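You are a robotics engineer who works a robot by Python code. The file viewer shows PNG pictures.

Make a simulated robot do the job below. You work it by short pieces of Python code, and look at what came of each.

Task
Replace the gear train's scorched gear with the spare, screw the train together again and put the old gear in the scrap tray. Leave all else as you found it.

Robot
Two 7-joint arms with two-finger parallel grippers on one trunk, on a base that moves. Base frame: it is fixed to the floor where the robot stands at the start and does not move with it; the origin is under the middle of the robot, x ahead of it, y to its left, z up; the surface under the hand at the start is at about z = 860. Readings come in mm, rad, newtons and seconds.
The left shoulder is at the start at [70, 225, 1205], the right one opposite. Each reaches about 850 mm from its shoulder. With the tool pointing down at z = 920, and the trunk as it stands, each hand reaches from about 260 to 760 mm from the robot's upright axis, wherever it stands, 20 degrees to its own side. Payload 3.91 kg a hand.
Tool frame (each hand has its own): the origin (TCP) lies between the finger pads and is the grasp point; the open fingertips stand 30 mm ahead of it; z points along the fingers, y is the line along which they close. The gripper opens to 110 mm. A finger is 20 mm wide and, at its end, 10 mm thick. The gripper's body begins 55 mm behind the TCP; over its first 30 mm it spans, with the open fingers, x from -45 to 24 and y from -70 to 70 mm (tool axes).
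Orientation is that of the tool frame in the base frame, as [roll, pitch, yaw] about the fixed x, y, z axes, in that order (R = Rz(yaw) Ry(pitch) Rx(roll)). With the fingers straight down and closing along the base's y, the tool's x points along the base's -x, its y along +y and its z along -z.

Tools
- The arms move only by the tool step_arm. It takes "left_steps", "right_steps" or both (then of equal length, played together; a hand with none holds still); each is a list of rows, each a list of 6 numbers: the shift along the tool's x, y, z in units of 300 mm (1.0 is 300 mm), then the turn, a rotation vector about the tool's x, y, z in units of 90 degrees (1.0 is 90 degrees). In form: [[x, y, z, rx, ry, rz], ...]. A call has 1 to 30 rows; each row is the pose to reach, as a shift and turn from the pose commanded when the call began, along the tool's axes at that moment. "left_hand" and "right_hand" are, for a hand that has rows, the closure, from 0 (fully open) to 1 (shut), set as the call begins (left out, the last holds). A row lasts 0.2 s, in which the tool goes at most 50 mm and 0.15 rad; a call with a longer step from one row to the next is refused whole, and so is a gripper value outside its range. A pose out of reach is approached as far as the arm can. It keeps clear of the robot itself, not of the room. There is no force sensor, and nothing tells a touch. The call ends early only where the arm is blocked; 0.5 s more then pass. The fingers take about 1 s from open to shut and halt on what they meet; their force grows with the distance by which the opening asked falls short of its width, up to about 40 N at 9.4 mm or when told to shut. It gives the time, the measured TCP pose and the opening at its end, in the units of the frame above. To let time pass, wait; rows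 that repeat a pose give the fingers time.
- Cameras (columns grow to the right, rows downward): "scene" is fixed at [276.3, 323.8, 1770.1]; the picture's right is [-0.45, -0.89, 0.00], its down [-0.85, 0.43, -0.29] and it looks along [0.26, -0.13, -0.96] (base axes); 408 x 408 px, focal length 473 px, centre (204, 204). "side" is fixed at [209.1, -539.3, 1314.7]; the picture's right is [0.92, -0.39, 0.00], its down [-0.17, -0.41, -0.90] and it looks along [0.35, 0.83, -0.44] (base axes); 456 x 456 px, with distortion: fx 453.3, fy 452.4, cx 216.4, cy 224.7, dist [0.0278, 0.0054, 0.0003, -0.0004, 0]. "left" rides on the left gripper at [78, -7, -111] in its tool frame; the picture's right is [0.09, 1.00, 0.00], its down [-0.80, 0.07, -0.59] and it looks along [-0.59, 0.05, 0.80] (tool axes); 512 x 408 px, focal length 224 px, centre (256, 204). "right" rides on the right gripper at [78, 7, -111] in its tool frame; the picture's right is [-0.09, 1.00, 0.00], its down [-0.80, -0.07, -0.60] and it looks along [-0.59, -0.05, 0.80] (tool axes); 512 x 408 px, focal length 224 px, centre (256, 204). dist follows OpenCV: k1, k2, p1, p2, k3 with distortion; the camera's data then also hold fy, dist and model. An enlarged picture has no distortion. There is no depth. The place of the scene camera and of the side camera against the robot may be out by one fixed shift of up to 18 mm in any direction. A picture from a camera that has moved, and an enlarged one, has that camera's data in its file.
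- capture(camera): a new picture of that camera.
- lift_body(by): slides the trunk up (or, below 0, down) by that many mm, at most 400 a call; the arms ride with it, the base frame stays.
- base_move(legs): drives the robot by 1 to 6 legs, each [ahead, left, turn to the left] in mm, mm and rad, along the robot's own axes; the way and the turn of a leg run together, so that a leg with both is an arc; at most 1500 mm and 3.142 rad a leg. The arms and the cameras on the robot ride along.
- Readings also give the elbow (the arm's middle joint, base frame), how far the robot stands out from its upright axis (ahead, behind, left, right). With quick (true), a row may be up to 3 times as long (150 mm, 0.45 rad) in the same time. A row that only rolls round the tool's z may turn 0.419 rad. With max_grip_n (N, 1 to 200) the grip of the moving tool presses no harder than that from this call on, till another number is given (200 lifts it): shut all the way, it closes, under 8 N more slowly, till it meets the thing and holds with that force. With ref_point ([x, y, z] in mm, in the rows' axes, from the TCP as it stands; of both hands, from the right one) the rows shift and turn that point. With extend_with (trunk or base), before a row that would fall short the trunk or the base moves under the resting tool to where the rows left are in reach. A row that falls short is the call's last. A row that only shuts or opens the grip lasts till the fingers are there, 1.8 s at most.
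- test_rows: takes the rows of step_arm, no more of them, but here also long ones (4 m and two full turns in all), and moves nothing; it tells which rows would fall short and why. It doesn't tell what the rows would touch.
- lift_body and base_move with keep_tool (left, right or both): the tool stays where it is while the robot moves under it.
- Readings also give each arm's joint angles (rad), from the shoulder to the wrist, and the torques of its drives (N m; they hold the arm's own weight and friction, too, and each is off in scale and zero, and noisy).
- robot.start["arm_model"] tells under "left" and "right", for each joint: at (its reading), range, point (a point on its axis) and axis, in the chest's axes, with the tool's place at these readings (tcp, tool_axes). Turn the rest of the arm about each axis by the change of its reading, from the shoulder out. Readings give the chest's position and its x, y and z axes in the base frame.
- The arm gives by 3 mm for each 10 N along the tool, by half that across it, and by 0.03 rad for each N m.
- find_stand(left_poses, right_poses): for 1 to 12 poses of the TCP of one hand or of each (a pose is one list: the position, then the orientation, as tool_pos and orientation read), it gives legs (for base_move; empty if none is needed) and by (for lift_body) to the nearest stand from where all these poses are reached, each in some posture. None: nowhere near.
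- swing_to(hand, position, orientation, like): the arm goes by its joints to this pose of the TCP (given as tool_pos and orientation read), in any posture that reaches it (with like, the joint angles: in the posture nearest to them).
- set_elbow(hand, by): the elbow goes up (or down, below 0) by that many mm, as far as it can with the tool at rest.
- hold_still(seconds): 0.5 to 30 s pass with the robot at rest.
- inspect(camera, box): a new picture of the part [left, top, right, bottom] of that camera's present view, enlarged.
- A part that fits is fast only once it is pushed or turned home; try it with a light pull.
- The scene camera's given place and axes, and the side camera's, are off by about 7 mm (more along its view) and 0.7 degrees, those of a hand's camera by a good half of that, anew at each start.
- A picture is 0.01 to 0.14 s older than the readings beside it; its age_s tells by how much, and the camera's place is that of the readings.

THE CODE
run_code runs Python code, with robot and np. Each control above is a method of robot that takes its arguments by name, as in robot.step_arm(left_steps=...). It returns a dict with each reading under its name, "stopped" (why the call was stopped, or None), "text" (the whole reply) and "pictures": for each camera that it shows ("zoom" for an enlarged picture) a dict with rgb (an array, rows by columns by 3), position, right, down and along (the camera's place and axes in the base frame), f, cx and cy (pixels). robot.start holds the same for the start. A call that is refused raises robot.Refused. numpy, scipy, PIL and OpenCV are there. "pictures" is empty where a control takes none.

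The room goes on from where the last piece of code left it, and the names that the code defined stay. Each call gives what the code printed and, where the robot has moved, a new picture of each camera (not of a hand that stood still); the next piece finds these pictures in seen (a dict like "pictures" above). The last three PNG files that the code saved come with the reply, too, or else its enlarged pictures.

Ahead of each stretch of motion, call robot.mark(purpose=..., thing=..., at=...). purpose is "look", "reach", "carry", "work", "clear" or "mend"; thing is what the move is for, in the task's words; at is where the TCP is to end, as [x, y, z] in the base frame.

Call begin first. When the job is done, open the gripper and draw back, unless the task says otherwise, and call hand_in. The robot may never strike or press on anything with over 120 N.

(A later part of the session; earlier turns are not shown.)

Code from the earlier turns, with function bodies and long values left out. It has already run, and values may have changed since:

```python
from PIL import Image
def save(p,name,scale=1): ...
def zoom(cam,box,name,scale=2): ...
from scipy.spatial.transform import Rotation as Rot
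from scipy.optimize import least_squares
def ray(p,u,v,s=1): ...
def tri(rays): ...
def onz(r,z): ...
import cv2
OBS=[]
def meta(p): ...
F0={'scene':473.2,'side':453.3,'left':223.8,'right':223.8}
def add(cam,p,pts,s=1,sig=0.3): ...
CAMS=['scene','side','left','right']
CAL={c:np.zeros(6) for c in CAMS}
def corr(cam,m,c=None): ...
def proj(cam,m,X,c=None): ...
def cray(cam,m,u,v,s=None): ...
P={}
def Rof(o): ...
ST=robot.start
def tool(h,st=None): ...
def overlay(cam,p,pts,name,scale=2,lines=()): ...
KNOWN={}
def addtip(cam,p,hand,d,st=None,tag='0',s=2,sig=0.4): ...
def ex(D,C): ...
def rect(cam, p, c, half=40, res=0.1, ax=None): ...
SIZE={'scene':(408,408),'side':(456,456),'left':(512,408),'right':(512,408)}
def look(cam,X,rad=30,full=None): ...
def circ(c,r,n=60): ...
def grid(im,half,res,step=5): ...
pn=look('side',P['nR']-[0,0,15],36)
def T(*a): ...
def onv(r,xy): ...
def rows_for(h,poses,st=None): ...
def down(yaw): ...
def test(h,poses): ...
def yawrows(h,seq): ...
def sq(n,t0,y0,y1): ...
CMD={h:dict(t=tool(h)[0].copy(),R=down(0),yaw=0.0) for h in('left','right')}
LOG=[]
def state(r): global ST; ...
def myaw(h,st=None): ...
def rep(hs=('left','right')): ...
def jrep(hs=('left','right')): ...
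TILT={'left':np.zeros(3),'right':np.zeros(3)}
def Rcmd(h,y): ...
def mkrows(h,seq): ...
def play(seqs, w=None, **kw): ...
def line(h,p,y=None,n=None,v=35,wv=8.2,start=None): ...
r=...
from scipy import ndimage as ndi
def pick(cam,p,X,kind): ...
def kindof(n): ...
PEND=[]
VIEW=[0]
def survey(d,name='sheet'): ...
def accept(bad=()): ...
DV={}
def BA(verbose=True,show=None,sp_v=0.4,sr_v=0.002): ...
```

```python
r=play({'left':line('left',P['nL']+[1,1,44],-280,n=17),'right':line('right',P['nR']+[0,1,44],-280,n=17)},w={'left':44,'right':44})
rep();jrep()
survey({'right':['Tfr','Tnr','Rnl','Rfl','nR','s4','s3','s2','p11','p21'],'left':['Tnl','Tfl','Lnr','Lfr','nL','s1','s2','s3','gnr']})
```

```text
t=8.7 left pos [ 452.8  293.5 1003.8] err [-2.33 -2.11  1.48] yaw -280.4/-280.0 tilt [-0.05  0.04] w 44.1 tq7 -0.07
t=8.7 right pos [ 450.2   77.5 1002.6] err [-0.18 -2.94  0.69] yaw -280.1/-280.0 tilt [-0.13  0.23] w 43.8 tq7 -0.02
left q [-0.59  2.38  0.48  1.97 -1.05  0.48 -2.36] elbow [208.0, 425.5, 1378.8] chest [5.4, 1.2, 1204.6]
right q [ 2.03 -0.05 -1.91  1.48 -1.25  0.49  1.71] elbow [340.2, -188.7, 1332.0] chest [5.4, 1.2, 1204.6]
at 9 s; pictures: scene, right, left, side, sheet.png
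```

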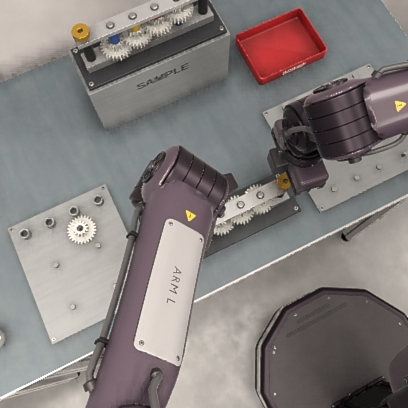

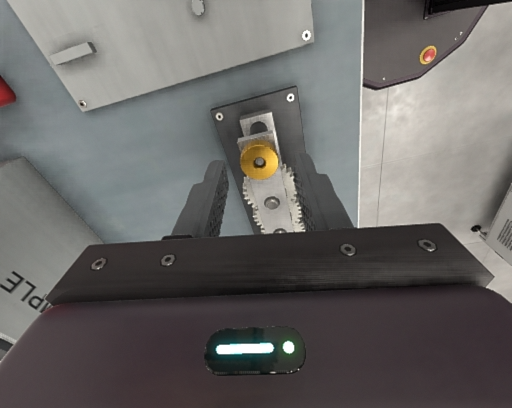

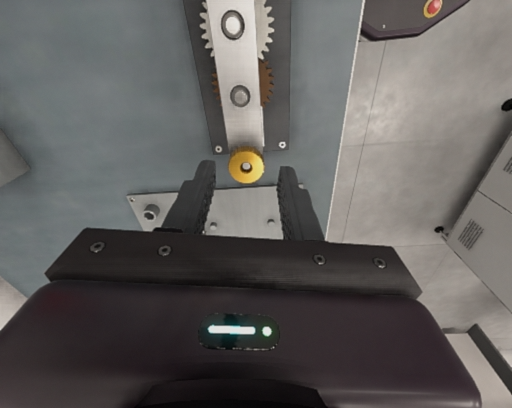

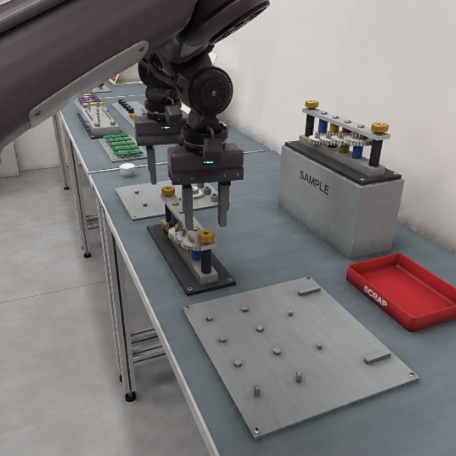

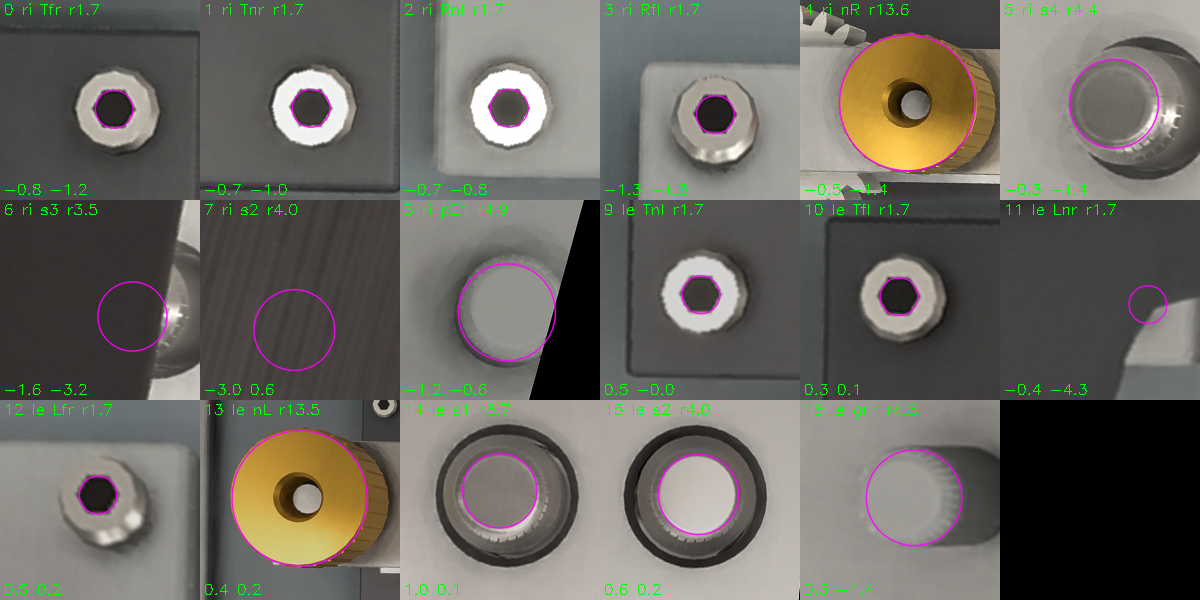

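```python
accept(bad=(6,7,11,8))
BA()
def seenat(cam,n,view=None):
    o=[o for o in OBS if o['cam']==cam and o['n']==n][-1]
    return onz(cray(cam,o['m'],o['u'],o['v']),P[n][2])
for h,n in(('left','nL'),('right','nR')):
    X=seenat(h,n);t,R=tool(h);print(h,X,'in tool',R.T@(X-t),'base diff',X-t)
```

```text
rms 0.4265115473273448
scene [-0.35 10.59 17.74] [-0.82 -0.25  0.66] sd [1.82 2.12 1.04] [0.14 0.12 0.08]
side [-6.58 10.5  -0.32] [-0.29  0.21 -0.01] sd [1.22 1.01 1.57] [0.07 0.08 0.08]
left [ 5.88  0.69 -0.47] [0.07 0.1  0.08] sd [0.36 0.44 0.52] [0.11 0.09 0.09]
right [-0.99  0.94  7.95] [-0.05 -0.43 -0.03] sd [0.36 0.41 0.52] [0.11 0.09 0.1 ]
('left', 0) [-0.28  0.1  -0.42] [ 0.02 -0.07 -0.1 ]
('left', 1) [ 0.01 -0.81  0.12] [0.04 0.08 0.05]
('left', 2) [ 0.21 -0.14 -0.12] [-0.01 -0.02  0.06]
('right', 0) [-0.14  0.46 -0.24] [ 0.   -0.02  0.13]
('right', 1) [-0.51  0.18  0.2 ] [-0.01 -0.05 -0.1 ]
('right', 2) [-0.07  0.51  0.07] [-0.04 -0.   -0.08]
nL [454.23 294.63 958.04] [0.29 0.31 0.56]
nR [450.36  79.08 957.49] [0.27 0.3  0.59]
s1 [453.5  246.65 945.82] [0.28 0.29 0.53]
s2 [452.73 206.98 945.8 ] [0.26 0.27 0.53]
s3 [451.92 167.4  945.82] [0.28 0.31 0.53]
s4 [451.21 127.76 945.84] [0.25 0.28 0.53]
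spare [563.55 445.61 884.49] [0.73 0.58 1.  ]
Tnl [417.99 314.54 868.87] [0.34 0.34 0.62]
Rnl [391.39  16.19 866.9 ] [0.37 0.38 0.65]
left [454.42 294.83 958.04] in tool [-1.64 -1.38 45.76] base diff [  1.62   1.33 -45.76]
right [450.1   78.4  957.49] in tool [-1.    0.09 45.1 ] base diff [ -0.1    0.9  -45.11]
at 9 s; pictures: none, as the robot has not moved
```

```python
def err(h): return np.array(ST[h+'_tool_pos'])-CMD[h]['t']
NUT={'left':'nL','right':'nR'}
tg={h:np.array([*P[NUT[h]][:2],976.0])-err(h) for h in NUT}
r=play({h:line(h,tg[h],n=3) for h in NUT}); rep()
save(look('side',P['nR'],32),'o1.png',2); save(look('side',P['nL'],32),'o2.png',2)
for h in NUT:
    p=look(h,P[NUT[h]],22);X,rr,im=pick(h,p,P[NUT[h]],'nut');t,R=tool(h);print(h,X,rr,'diff',X-t)
```

```text
t=9.8 left pos [454.2 294.5 974.9] err [-2.37 -2.25  0.38] yaw -280.1/-280.0 tilt [-0.04  0.1 ] w 44.1 tq7 -0.02
t=9.8 right pos [452.   80.1 975. ] err [ 1.46 -1.92 -0.31] yaw -280.0/-280.0 tilt [-0.13  0.23] w 43.8 tq7 -0.07
left [454.57 297.47 958.04] 13.764122136892123 diff [  0.37   2.97 -16.86]
right [450.    78.03 957.49] 13.691415483877186 diff [ -2.    -2.07 -17.51]
at 10 s; pictures: scene, right, left, side, o1.png, o2.png
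```

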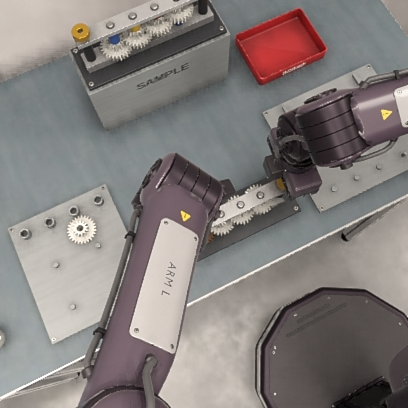

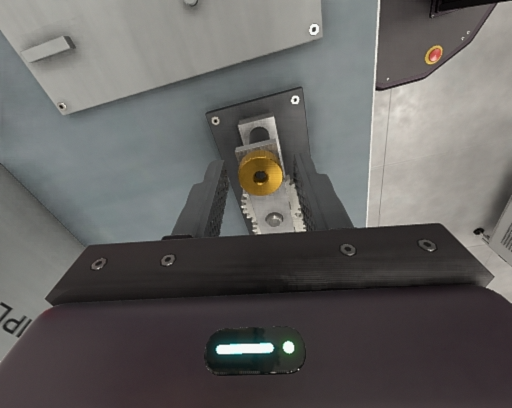

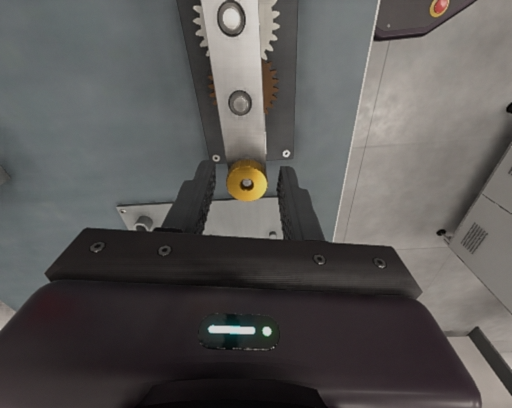

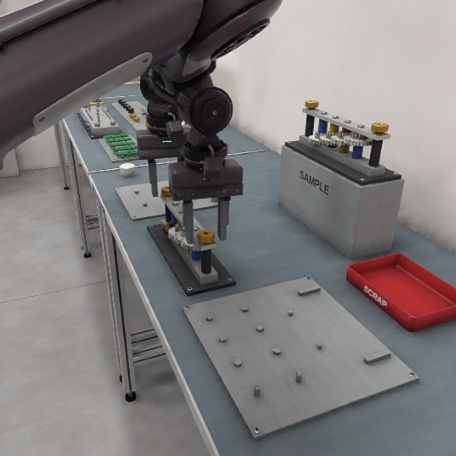

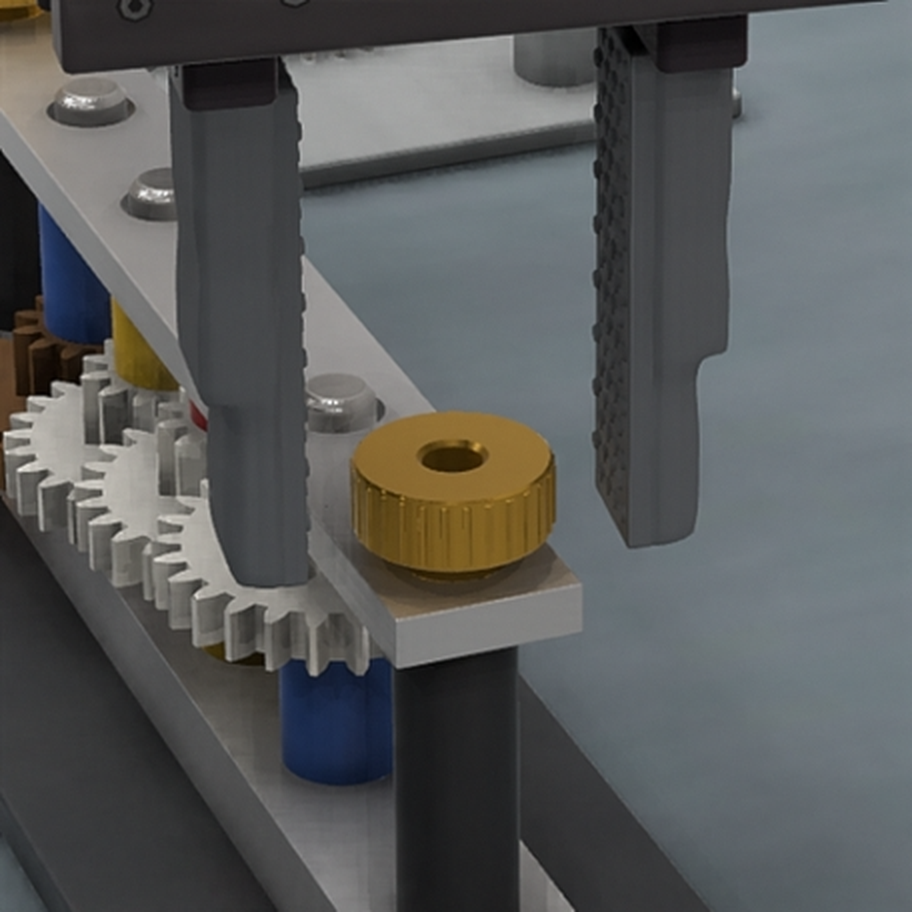

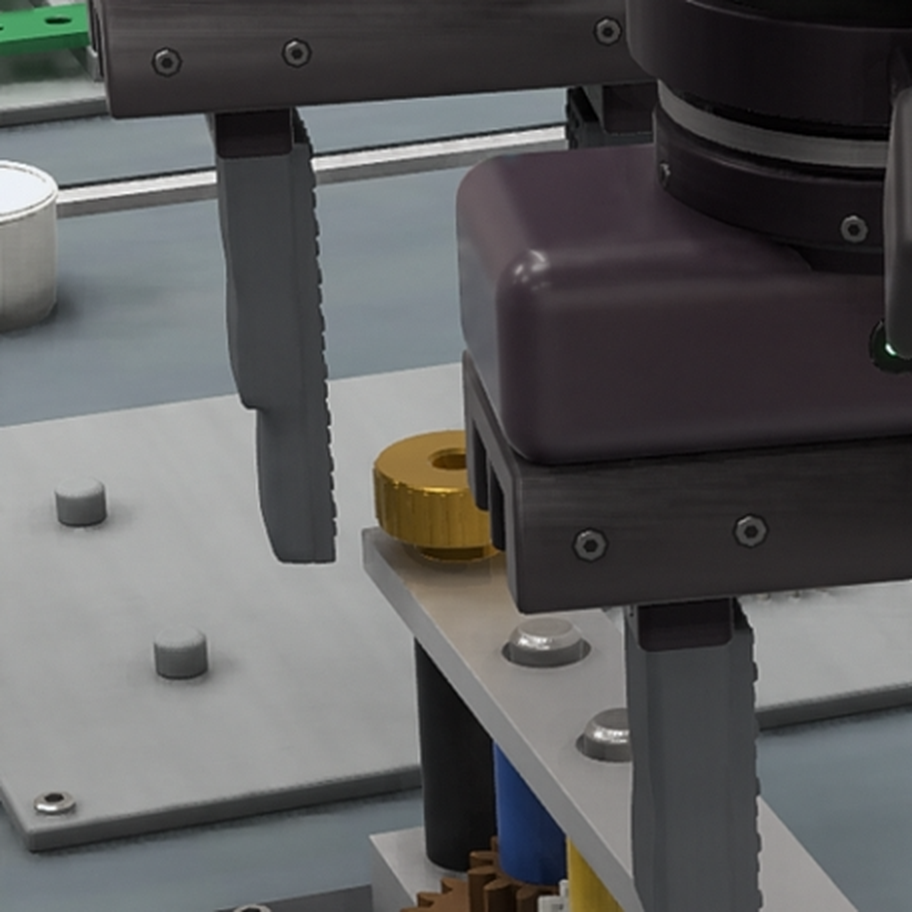

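```python
survey({'right':['Tfr','Tnr','Rnl','Rfl','nR','s4'],'left':['Tnl','Tfl','Lfr','nL','s1','s2']})
accept()
BA(sp_v=0.8)
def truetool(h,view=None):
    view=view or VIEW[0]
    o=[o for o in OBS if o['cam']==h and o['view']==view][-1]; m=o['m'];V=DV[(h,view)]
    o0,R0=corr(h,m,np.zeros(6));piv=np.array([0,0,135.]);vR=Rot.from_rotvec(V[3:]).as_matrix()
    Rw=R0@vR@R0.T; t,R=tool(h)
    return o0+R0@(piv+V[:3])+Rw@(t-o0-R0@piv),Rw@R
for h in NUT:
    t,R=truetool(h);print(h,t,'tip',t+30*R[:,2],'nut-tip',P[NUT[h]]-t-30*R[:,2],'true-cmd',t-CMD[h]['t'])
```

```text
rms 0.4067023062830878
scene [-0.62 10.56 17.08] [-0.83 -0.24  0.69] sd [1.89 2.12 1.41] [0.14 0.12 0.1 ]
side [-7.08 10.46 -0.77] [-0.28  0.22  0.01] sd [1.44 1.03 1.88] [0.07 0.1  0.09]
left [ 5.85  0.67 -0.54] [0.03 0.11 0.1 ] sd [0.38 0.43 0.59] [0.11 0.09 0.1 ]
right [-0.71  0.82  7.99] [-0.03 -0.45 -0.02] sd [0.39 0.41 0.57] [0.11 0.1  0.1 ]
('left', 0) [-0.25  0.16 -0.91] [ 0.05 -0.03 -0.09]
('left', 1) [-0.26 -1.21  0.11] [-0.01  0.06  0.05]
('left', 2) [ 0.34  0.07 -0.13] [-0.   -0.04  0.07]
('left', 3) [ 0.08 -1.92 -0.72] [-0.    0.   -0.02]
('right', 0) [-0.28  0.69 -0.63] [ 0.02 -0.02  0.15]
('right', 1) [-1.12  0.51  0.13] [-0.   -0.02 -0.06]
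('right', 2) [-0.06  0.93 -0.01] [-0.    0.02 -0.06]
('right', 3) [-0.2   1.17  0.52] [-0.04 -0.05 -0.05]
nL [454.19 294.98 958.28] [0.38 0.43 0.62]
nR [450.2   79.26 957.61] [0.36 0.42 0.65]
s1 [453.26 246.79 945.93] [0.35 0.39 0.6 ]
s2 [452.6  207.23 945.91] [0.33 0.37 0.59]
s3 [451.76 167.63 945.93] [0.35 0.41 0.6 ]
s4 [451.04 127.96 945.95] [0.33 0.39 0.59]
spare [563.56 445.9  884.65] [0.82 0.74 1.06]
Tnl [417.84 314.82 868.96] [0.42 0.46 0.71]
Rnl [391.08  16.34 866.96] [0.47 0.5  0.74]
left [453.94 292.54 974.34] tip [453.9  292.52 944.34] nut-tip [ 0.29  2.46 13.93] true-cmd [-2.62 -4.21 -0.18]
right [452.52  81.26 975.27] tip [452.44  81.2  945.27] nut-tip [-2.24 -1.94 12.34] true-cmd [ 1.98 -0.76 -0.04]
at 10 s; pictures: sheet.png
```

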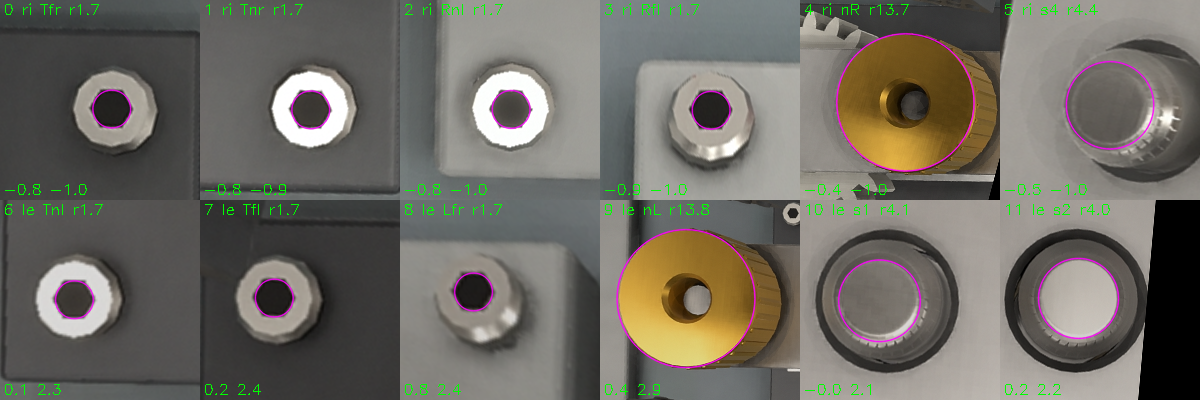

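```python
for i in range(2):
    r=robot.capture(camera='left');print(r['text']);print(r['pictures']['left']['position'])
print([ (o['view'],o['cam'],o['m']['position']) for o in OBS if o['n'] in('nL','nR') and o['cam'] in NUT])
for L in LOG: print(L['t'],L['left_tool_pos'],L['right_tool_pos'],L['robot x, y, heading'],L['chest position'])
print(ST['text'])
```

```text
taken
[ 447.5  217.6 1087.4]
taken
[ 447.5  217.6 1087.4]
[(0, 'right', array([ 403.8,   35.2, 1240.2])), (0, 'left', array([ 276.3,  470.4, 1240.4])), (1, 'right', array([ 522.1,  105.3, 1176.2])), (1, 'left', array([ 494.7,  389.2, 1178. ])), (2, 'right', array([ 430.4,    2.1, 1113. ])), (2, 'left', array([ 445.7,  214.4, 1114.3])), (3, 'right', array([ 431.8,    4.5, 1086.3])), (3, 'left', array([ 447.5,  217.6, 1087.4]))]
4.7 [438.2, 333.2, 1066.4] [457.9, 60.8, 1066.6] [3.3, 2.8, 0.003] [4.3, 2.6, 1204.7]
8.7 [452.8, 293.5, 1003.8] [450.2, 77.5, 1002.6] [3.3, 2.8, 0.003] [5.4, 1.2, 1204.6]
9.8 [454.2, 294.5, 974.9] [452.0, 80.1, 975.0] [3.3, 2.8, 0.003] [5.7, 1.4, 1204.8]
t: 9.8
left_tool_pos: [454.2, 294.5, 974.9]
left_orientation: [3.14, -0.001, -1.747]
left_grip_width: 44.1
left_joint angles: [-0.66, 2.377, 0.469, 1.962, -0.995, 0.422, -2.347]
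left_joint torques: [13.88, 4.48, 5.54, -2.36, 0.07, 0.04, -0.02]
left_elbow: [220.9, 428.2, 1368.9]
right_tool_pos: [452.0, 80.1, 975.0]
right_orientation: [3.138, -0.003, -1.745]
right_grip_width: 43.8
right_joint angles: [1.99, -0.072, -1.951, 1.473, -1.201, 0.456, 1.723]
right_joint torques: [23.44, 5.84, 6.57, -2.61, -0.08, 0.02, -0.07]
right_elbow: [345.9, -183.3, 1320.4]
left joints allow a turn about the tool's z of: [0.698, -5.411]
right joints allow a turn about the tool's z of: [1.396, -2.618]
trunk travel left (down, up): [-700.0, 240.0]
robot x, y, heading: [3.3, 2.8, 0.003]
stands out: [514.0, 265.0, 509.0, 282.0]
chest position: [5.7, 1.4, 1204.8]
chest axes: [[1.0, 0.0, -0.0043], [0.0, 1.0, -0.0019], [0.0043, 0.0019, 1.0]]
at 10 s; pictures: none, as the robot has not moved
```

```python
NOM={'left':np.array([78,-7,-111.]),'right':np.array([78,7,-111.])}
VST={0:robot.start,1:LOG[0],2:LOG[1],3:LOG[2]}
RN={}
for h in NOM:
    Rs=[]
    for v in VST:
        m=[o for o in OBS if o['cam']==h and o['view']==v][0]['m'];t,R=tool(h,VST[v]);o0,R0=corr(h,m,np.zeros(6))
        Rs.append(R.T@R0);print(h,v,R.T@(o0-t),np.degrees(Rot.from_matrix(Rs[0].T@Rs[-1]).as_rotvec()))
    RN[h]=Rot.from_matrix(np.array(Rs)).mean().as_matrix()
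def blend(h,m,st):
    t,R=tool(h,st);o0,R0=corr(h,m,np.zeros(6))
    Rb=Rot.from_matrix(np.array([R,R0@RN[h].T])).mean().as_matrix()
    return (t+o0-Rb@NOM[h])/2,Rb
def fix(h,m,T):
    m=dict(m);t,R=T;Rc=R@RN[h]
    m.update(position=t+R@NOM[h],right=Rc[:,0],down=Rc[:,1],along=Rc[:,2]);return m
TB={}
for o in OBS:
    h=o['cam']
    if h in NOM:
        if (h,o['view']) not in TB: TB[(h,o['view'])]=blend(h,o['m'],VST[o['view']])
for o in OBS:
    if o['cam'] in NOM: o['m']=fix(o['cam'],o['m'],TB[(o['cam'],o['view'])])
for n in KNOWN:
    h='left' if n[3]=='l' else 'right';t,R=TB[(h,0)];sx=int(n[5:7]);sy=int(n[7:9])
    KNOWN[n]=t+R@np.array([sx*9.7,sy*55.1,29.7])
for o in OBS:
    if o['cam']=='side' and o['n'].startswith('tip'): o['sig']=0.8
DV.clear();BA(sp_v=0.55,sr_v=0.0012)
def truetool(h,view=None):
    view=VIEW[0] if view is None else view
    t,R=TB[(h,view)];V=DV[(h,view)];o0=t+R@NOM[h];R0=R@RN[h]
    piv=np.array([0,0,135.]);Rw=R0@Rot.from_rotvec(V[3:]).as_matrix()@R0.T
    return o0+R0@(piv+V[:3])+Rw@(t-o0-R0@piv),Rw@R
for h in NUT:
    for v in VST: print(h,v,'true-read',truetool(h,v)[0]-tool(h,VST[v])[0])
    t,R=truetool(h);print(h,t,'tip',t+30*R[:,2],'nut-tip',P[NUT[h]]-t-30*R[:,2],'true-cmd',t-CMD[h]['t'])
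```

```text
left 0 [  79.83   -6.82 -111.44] [0. 0. 0.]
left 1 [  78.61   -6.88 -112.06] [ 0.22  0.08 -0.03]
left 2 [  79.19   -7.21 -110.43] [ 0.08  0.08 -0.21]
left 3 [  77.     -6.7  -112.43] [ 0.12 -0.01 -0.04]
right 0 [  76.44    5.38 -110.88] [0. 0. 0.]
right 1 [  77.21    7.47 -109.98] [ 0.02 -0.1   0.17]
right 2 [  78.03    6.67 -110.14] [ 0.02 -0.06  0.09]
right 3 [  78.29    7.19 -111.04] [0.   0.08 0.05]
rms 0.40391978433665426
scene [-0.16  9.99 17.48] [-0.86 -0.27  0.62] sd [1.78 2.07 1.14] [0.13 0.11 0.08]
side [-5.66 10.37 -0.05] [-0.28  0.14  0.02] sd [1.32 1.06 1.52] [0.07 0.09 0.08]
left [ 5.93 -0.19 -1.43] [0.01 0.13 0.05] sd [0.31 0.4  0.52] [0.09 0.07 0.08]
right [-1.67  1.95  8.73] [ 0.02 -0.43 -0.05] sd [0.33 0.36 0.53] [0.09 0.07 0.08]
('left', 0) [-0.48  0.36 -0.72] [ 0.01 -0.04 -0.06]
('left', 1) [ 0.03 -0.58  0.15] [0.   0.04 0.03]
('left', 2) [0.14 0.22 0.36] [-0.    0.    0.02]
('left', 3) [-0.12 -0.42 -0.25] [-0.  0. -0.]
('right', 0) [ 0.03  0.65 -0.34] [-0.01  0.01  0.08]
('right', 1) [-0.04 -0.62  0.15] [ 0.01 -0.03 -0.01]
('right', 2) [ 0.23 -0.17 -0.11] [ 0.01  0.01 -0.03]
('right', 3) [0.6  0.22 0.04] [-0.01 -0.   -0.04]
nL [454.27 294.87 958.27] [0.29 0.33 0.56]
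nR [450.55  79.27 957.75] [0.31 0.31 0.6 ]
s1 [453.38 246.64 945.99] [0.27 0.3  0.54]
s2 [452.74 207.08 945.97] [0.26 0.28 0.54]
s3 [452.   167.54 945.99] [0.3  0.32 0.54]
s4 [451.34 127.9  946.02] [0.28 0.28 0.54]
spare [563.42 445.87 884.67] [0.71 0.63 1.  ]
Tnl [417.87 314.66 869.03] [0.32 0.35 0.62]
Rnl [391.5   16.38 867.02] [0.39 0.36 0.65]
left 0 true-read [-0.95 -0.42  1.05]
left 1 true-read [0.62 0.42 0.02]
left 2 true-read [-0.14 -0.19 -0.44]
left 3 true-read [0.05 0.02 0.67]
left [454.25 294.52 975.57] tip [454.2  294.49 945.57] nut-tip [ 0.07  0.38 12.7 ] true-cmd [-2.32 -2.23  1.05]
right 0 true-read [ 1.11 -0.79  0.6 ]
right 1 true-read [ 0.14 -0.13 -1.  ]
right 2 true-read [-0.1  -0.19 -0.45]
right 3 true-read [-0.7   0.24  0.12]
right [451.3   80.34 975.12] tip [451.18  80.27 945.12] nut-tip [-0.63 -1.01 12.63] true-cmd [ 0.76 -1.69 -0.19]
at 10 s; pictures: none, as the robot has not moved
```

```python
r=play({'left':[(CMD['left']['t']+[0.1,0.3,0],-280)],'right':[(CMD['right']['t']+[-0.6,-1.0,0.4],-280)]},w={'left':0,'right':0}); rep()
if min(ST[h+'_grip_width'] for h in NUT)>32 or max(ST[h+'_grip_width'] for h in NUT)>30:
    state(robot.hold_still(seconds=0.5));rep()
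robot.mark(purpose='work',thing="the gear train's two thumb nuts (unscrew)",at=[454,295,976])
r=play({h:line(h,CMD[h]['t'],-274,n=2) for h in NUT}); rep()
print(ST['text'])
```

```text
t=10.9 left pos [454.5 296.  975.7] err [-2.17 -1.05  1.18] yaw -280.2/-280.0 tilt [-0.28  0.07] w 26.7 tq7 -0.14
t=10.9 right pos [450.3  79.  975.7] err [ 0.36 -2.02 -0.01] yaw -279.9/-280.0 tilt [0.13 0.07] w 26.5 tq7 -0.05
t=11.6 left pos [454.4 295.9 975.7] err [-2.27 -1.15  1.18] yaw -274.3/-274.0 tilt [-0.06 -0.09] w 26.7 tq7 0.06
t=11.6 right pos [450.4  79.  975.7] err [ 0.46 -2.02 -0.01] yaw -274.2/-274.0 tilt [0.08 0.26] w 26.5 tq7 -0.15
t: 11.6
left_tool_pos: [454.4, 295.9, 975.7]
left_orientation: [-3.14, -0.001, -1.646]
left_grip_width: 26.7
left_joint angles: [-0.663, 2.368, 0.478, 1.963, -1.007, 0.417, -2.25]
left_joint torques: [13.04, 4.07, 5.34, -1.99, -0.32, -0.04, 0.06]
left_elbow: [219.2, 426.2, 1367.0]
right_tool_pos: [450.4, 79.0, 975.7]
right_orientation: [3.137, 0.001, -1.644]
right_grip_width: 26.5
right_joint angles: [2.002, -0.063, -1.958, 1.492, -1.185, 0.457, 1.635]
right_joint torques: [24.86, 5.07, 6.88, -2.76, -0.3, 0.58, -0.15]
right_elbow: [342.3, -189.9, 1324.1]
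left joints allow a turn about the tool's z of: [0.873, -5.411]
right joints allow a turn about the tool's z of: [1.396, -2.618]
trunk travel left (down, up): [-700.0, 240.0]
robot x, y, heading: [3.3, 2.8, 0.003]
stands out: [512.0, 265.0, 511.0, 282.0]
chest position: [5.5, 1.9, 1203.5]
chest axes: [[1.0, 0.0001, -0.0048], [-0.0001, 1.0, -0.0016], [0.0048, 0.0016, 1.0]]
at 12 s; pictures: scene, right, left, side
```

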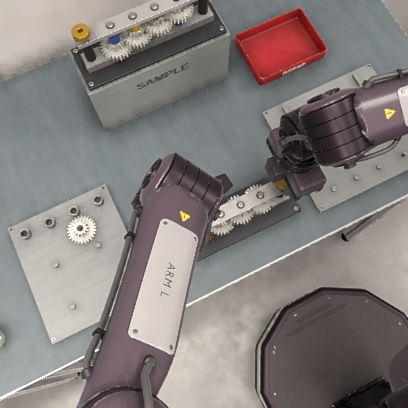

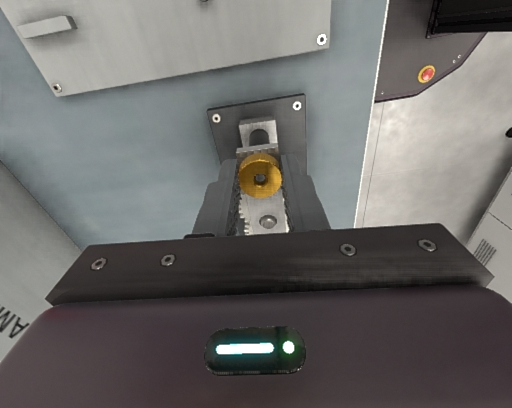

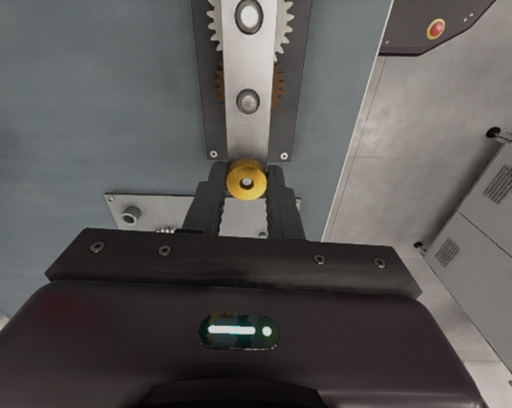

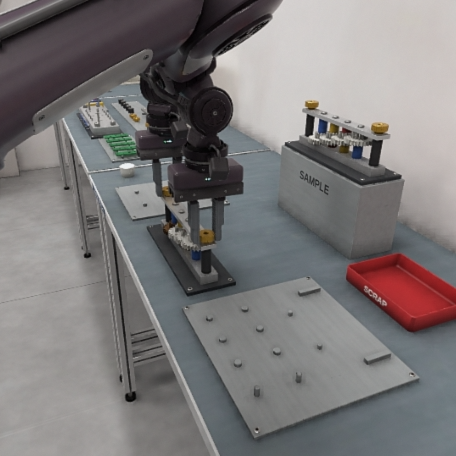

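```python
def testseq(seqs): return robot.test_rows(**{h+'_steps':mkrows(h,s) for h,s in seqs.items()})['text']
seqs={h:line(h,CMD[h]['t']+[0,0,1.0],-10,n=12) for h in NUT}
print(testseq(seqs))
print(testseq({'right':seqs['right']}))
pn0=look('side',P['nR'],25); save(pn0,'o1.png',2)
pl0=look('left',P['nL'],20); save(pl0,'o2.png',2)
```

```text
left hand would fall short: row 9, 10, 11, 12 (row 9: joint 2, 7 at its end (1 is at the shoulder); short by 2.0 mm and 1.955 rad; another posture of the arm reaches the last pose; with extend_with the robot looks for a place from which the rows are in reach)
right hand would fall short: row 9, 10, 11, 12 (row 9: joint 5, 7 at its end (1 is at the shoulder); short by 1.0 mm and 1.309 rad; another posture of the arm reaches the last pose; with extend_with the robot looks for a place from which the rows are in reach)
right hand would fall short: row 9, 10, 11, 12 (row 9: joint 5, 7 at its end (1 is at the shoulder); short by 1.0 mm and 1.309 rad; another posture of the arm reaches the last pose; with extend_with the robot looks for a place from which the rows are in reach)
at 12 s; pictures: scene, side, o1.png, o2.png
```

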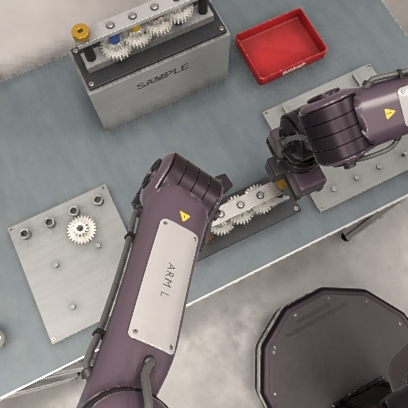

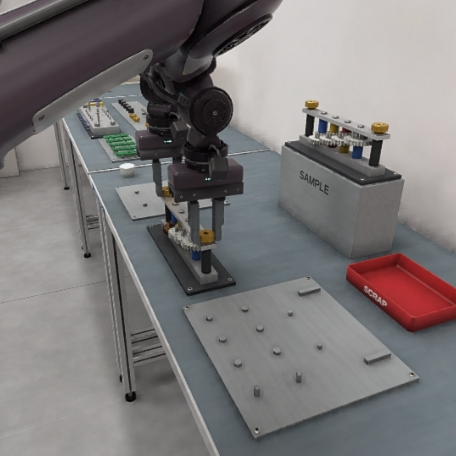

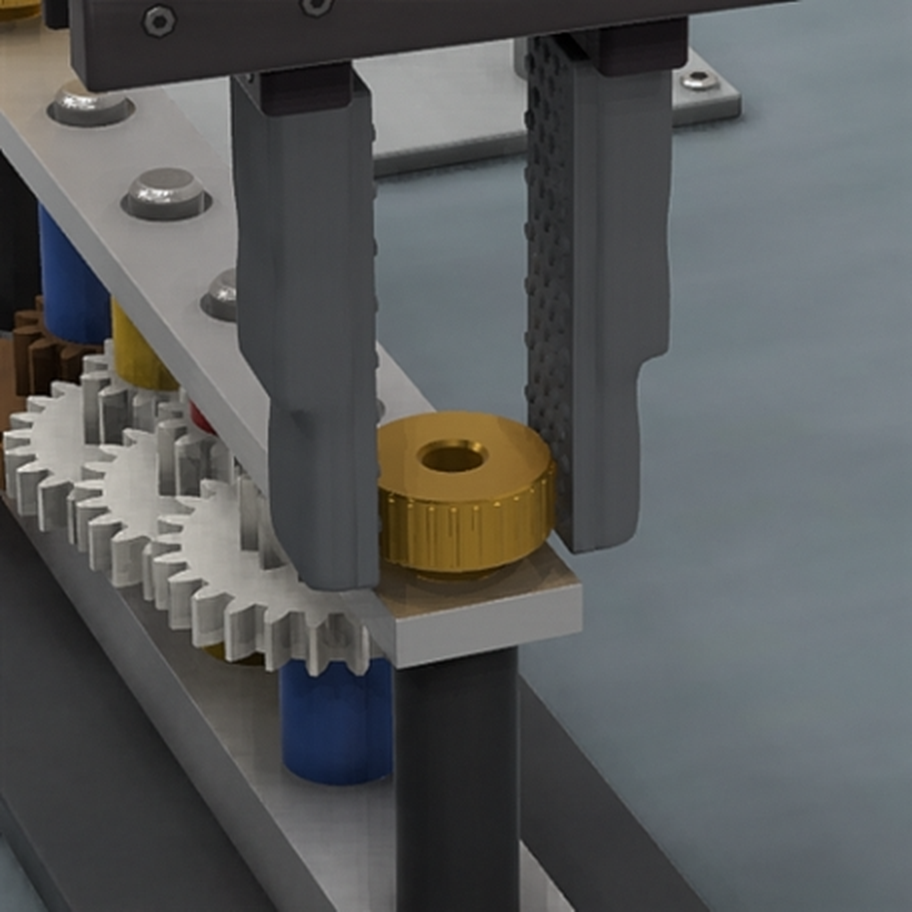

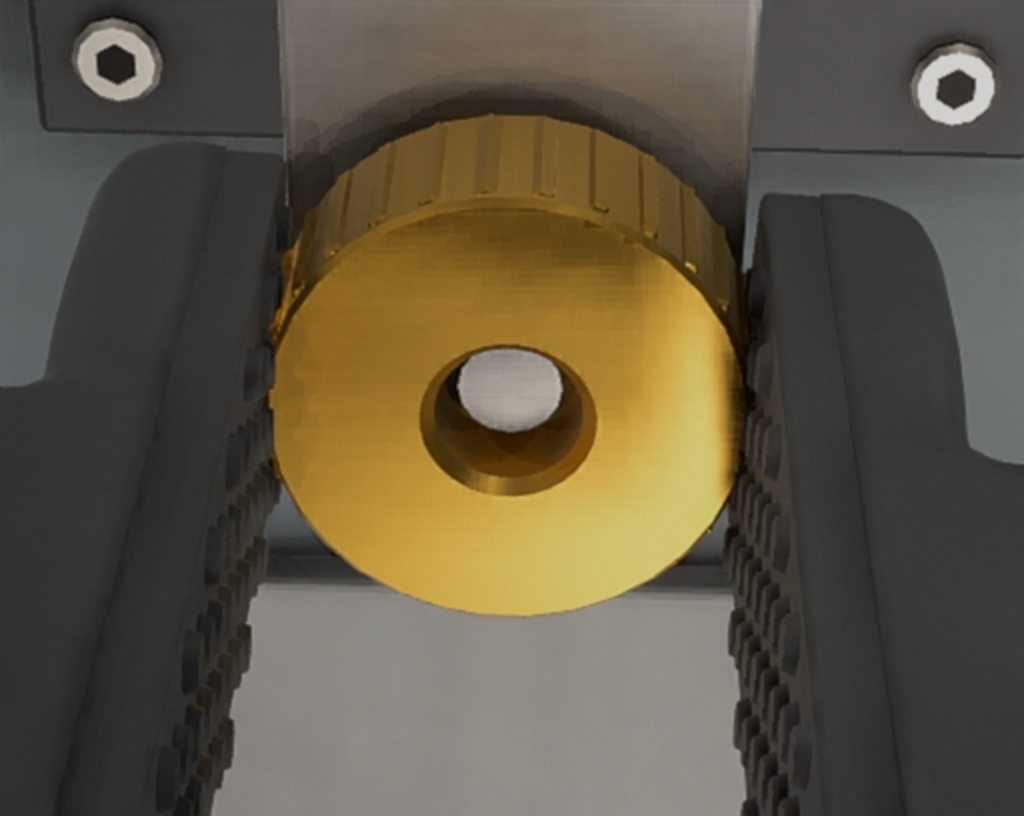

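```python
def mkrows(h,seq):
    c=CMD[h];out=[]
    for p,y in seq:
        v=Rot.from_matrix(c['R'].T@Rcmd(h,y)).as_rotvec();want=-np.radians(y-c['yaw'])
        if abs(v[2]-want)>np.pi: v=v-2*np.pi*v/np.linalg.norm(v)
        out.append([float(a) for a in list(c['R'].T@(np.asarray(p,float)-c['t'])/300)+list(v/(np.pi/2))])
    return out
seqs={h:line(h,CMD[h]['t']+[0,0,1.0],-10,n=12) for h in NUT}
tx=testseq(seqs);print(tx)
if tx.startswith('every'):
    try:
        r=play(seqs)
    except robot.Refused as e:
        print('refused',e)
        r=play({h:line(h,CMD[h]['t'],-10,n=12) for h in NUT})
    rep();jrep()
    pn1=look('side',P['nR'],25); save(pn1,'o1.png',2)
    pl1=look('left',P['nL'],20); save(pl1,'o2.png',2)
```

```text
every row is in reach
t=14.5 left pos [454.7 294.2 976.6] err [-1.97 -2.85  1.08] yaw -9.9/-10.0 tilt [-0.04 -0.05] w 26.7 tq7 -0.16
t=14.5 right pos [450.2  78.7 977.1] err [ 0.26 -2.32  0.39] yaw -9.9/-10.0 tilt [ 0.08 -0.07] w 25.9 tq7 -0.11
left q [-0.79  2.25  0.68  1.93 -1.19  0.34  2.3 ] elbow [220.4, 453.1, 1332.6] chest [4.2, 2.1, 1204.1]
right q [ 2.29 -0.2  -2.29  1.59 -0.67  0.68 -2.69] elbow [297.6, -151.1, 1387.2] chest [4.2, 2.1, 1204.1]
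at 14 s; pictures: scene, right, left, side, o1.png, o2.png
```

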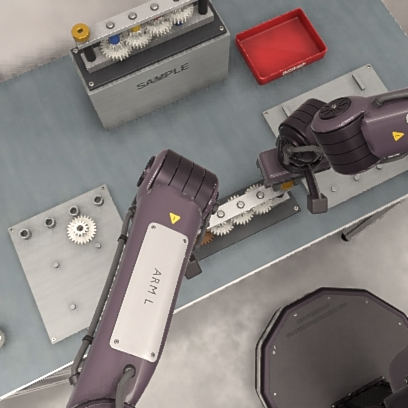

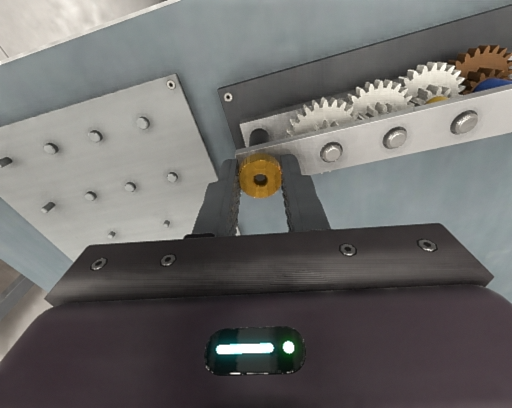

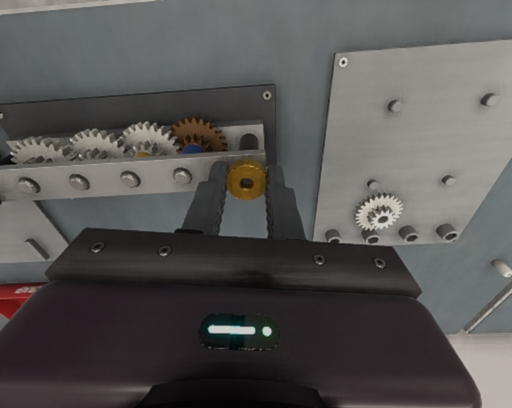

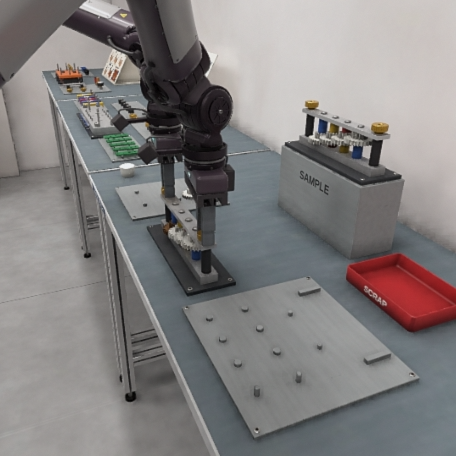

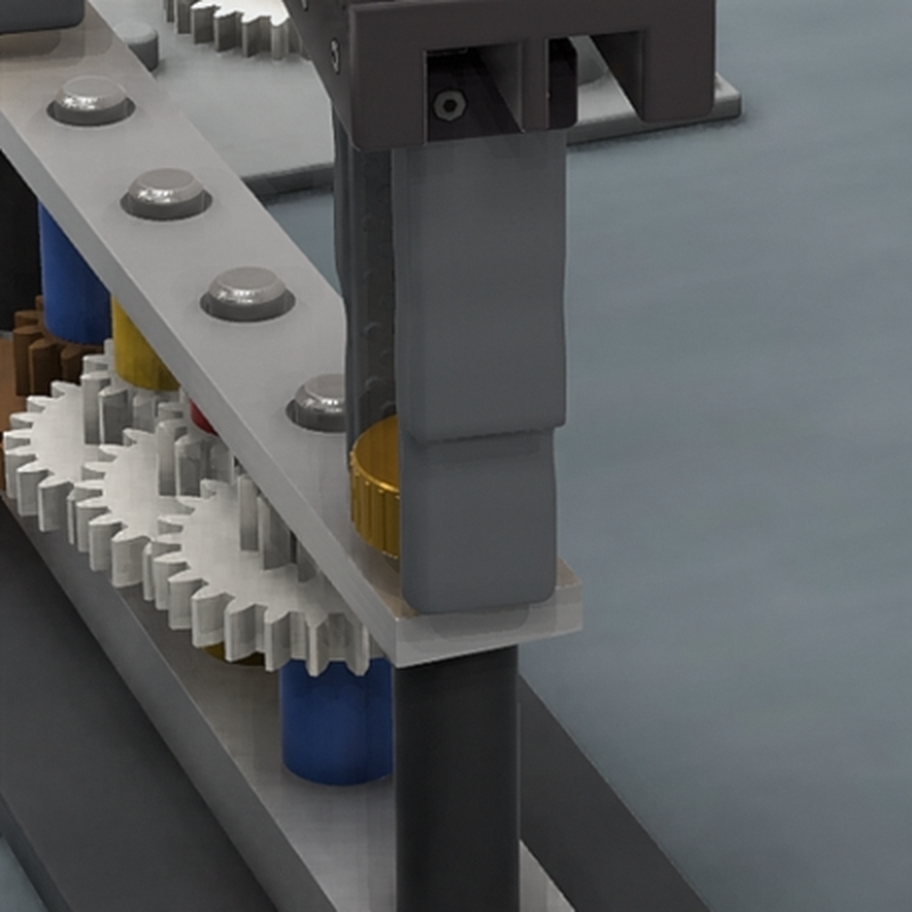

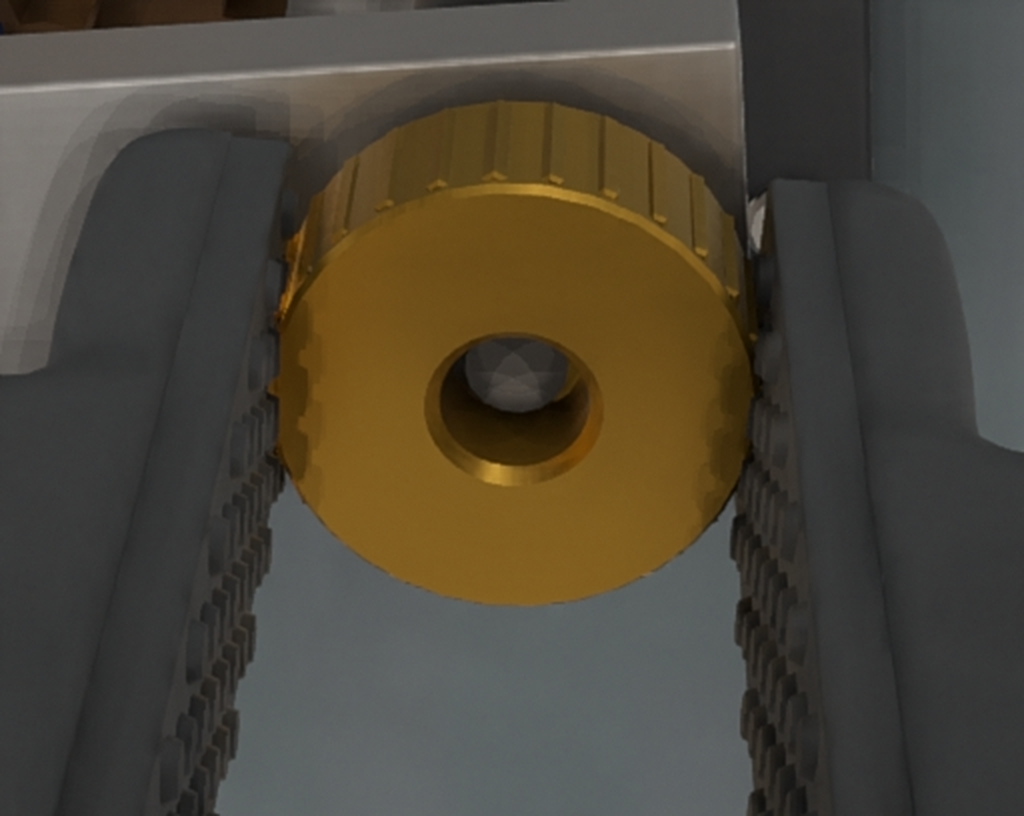

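```python
def hold(h): return [(CMD[h]['t'].copy(),CMD[h]['yaw'])]
TURN={'left':270.,'right':270.}
r=play({h:hold(h)+line(h,CMD[h]['t'],-290,n=12) for h in NUT},w={'left':37,'right':37}); rep()
POSE={}
def hlook(h,X,rad=22,T=None):
    full=robot.capture(camera=h)['pictures'][h]
    T=T or blend(h,full,ST)
    return fix(h,look(h,X,rad,fix(h,full,T)),T)
def nutz(n,z0):
    p=look('side',[*P[n][:2],z0],22)
    X,rr,im=pick('side',p,[*P[n][:2],z0],'nut')
    u,v=proj('side',p,X); return onv(cray('side',p,u,v),P[n]),rr,im
X,rr,im=nutz('nR',958.7);print(X,rr)
X0,rr,im0=pick('side',pn,P['nR'],'nut');print('start',onv(cray('side',pn,*proj('side',pn,X0)),P['nR']))
ims=[im,im0]
for h in NUT:
    p=hlook(h,P[NUT[h]]);X,rr,im=pick(h,p,P[NUT[h]]+[0,0,1],'nut');ims.append(im);print(h,X,rr)
Image.fromarray(np.hstack(ims)).save('o2.png')
save(look('side',P['nR'],25),'o1.png',2)
```

```text
t=18.1 left pos [454.9 294.7 976.9] err [-1.77 -2.35  1.38] yaw -290.0/-290.0 tilt [-0.08  0.12] w 36.3 tq7 -0.07
t=18.1 right pos [448.9  77.2 978.2] err [-1.04 -3.82  1.49] yaw -289.9/-290.0 tilt [-0.28  0.07] w 37.4 tq7 -0.1
[450.69  79.21 958.64] 13.908563821010773
start [450.31  79.36 957.81]
left [455.38 294.31 959.27] 13.580761265385032
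right [450.2   78.02 958.75] 13.718419894349047
at 18 s; pictures: scene, right, left, side, o2.png, o1.png
```

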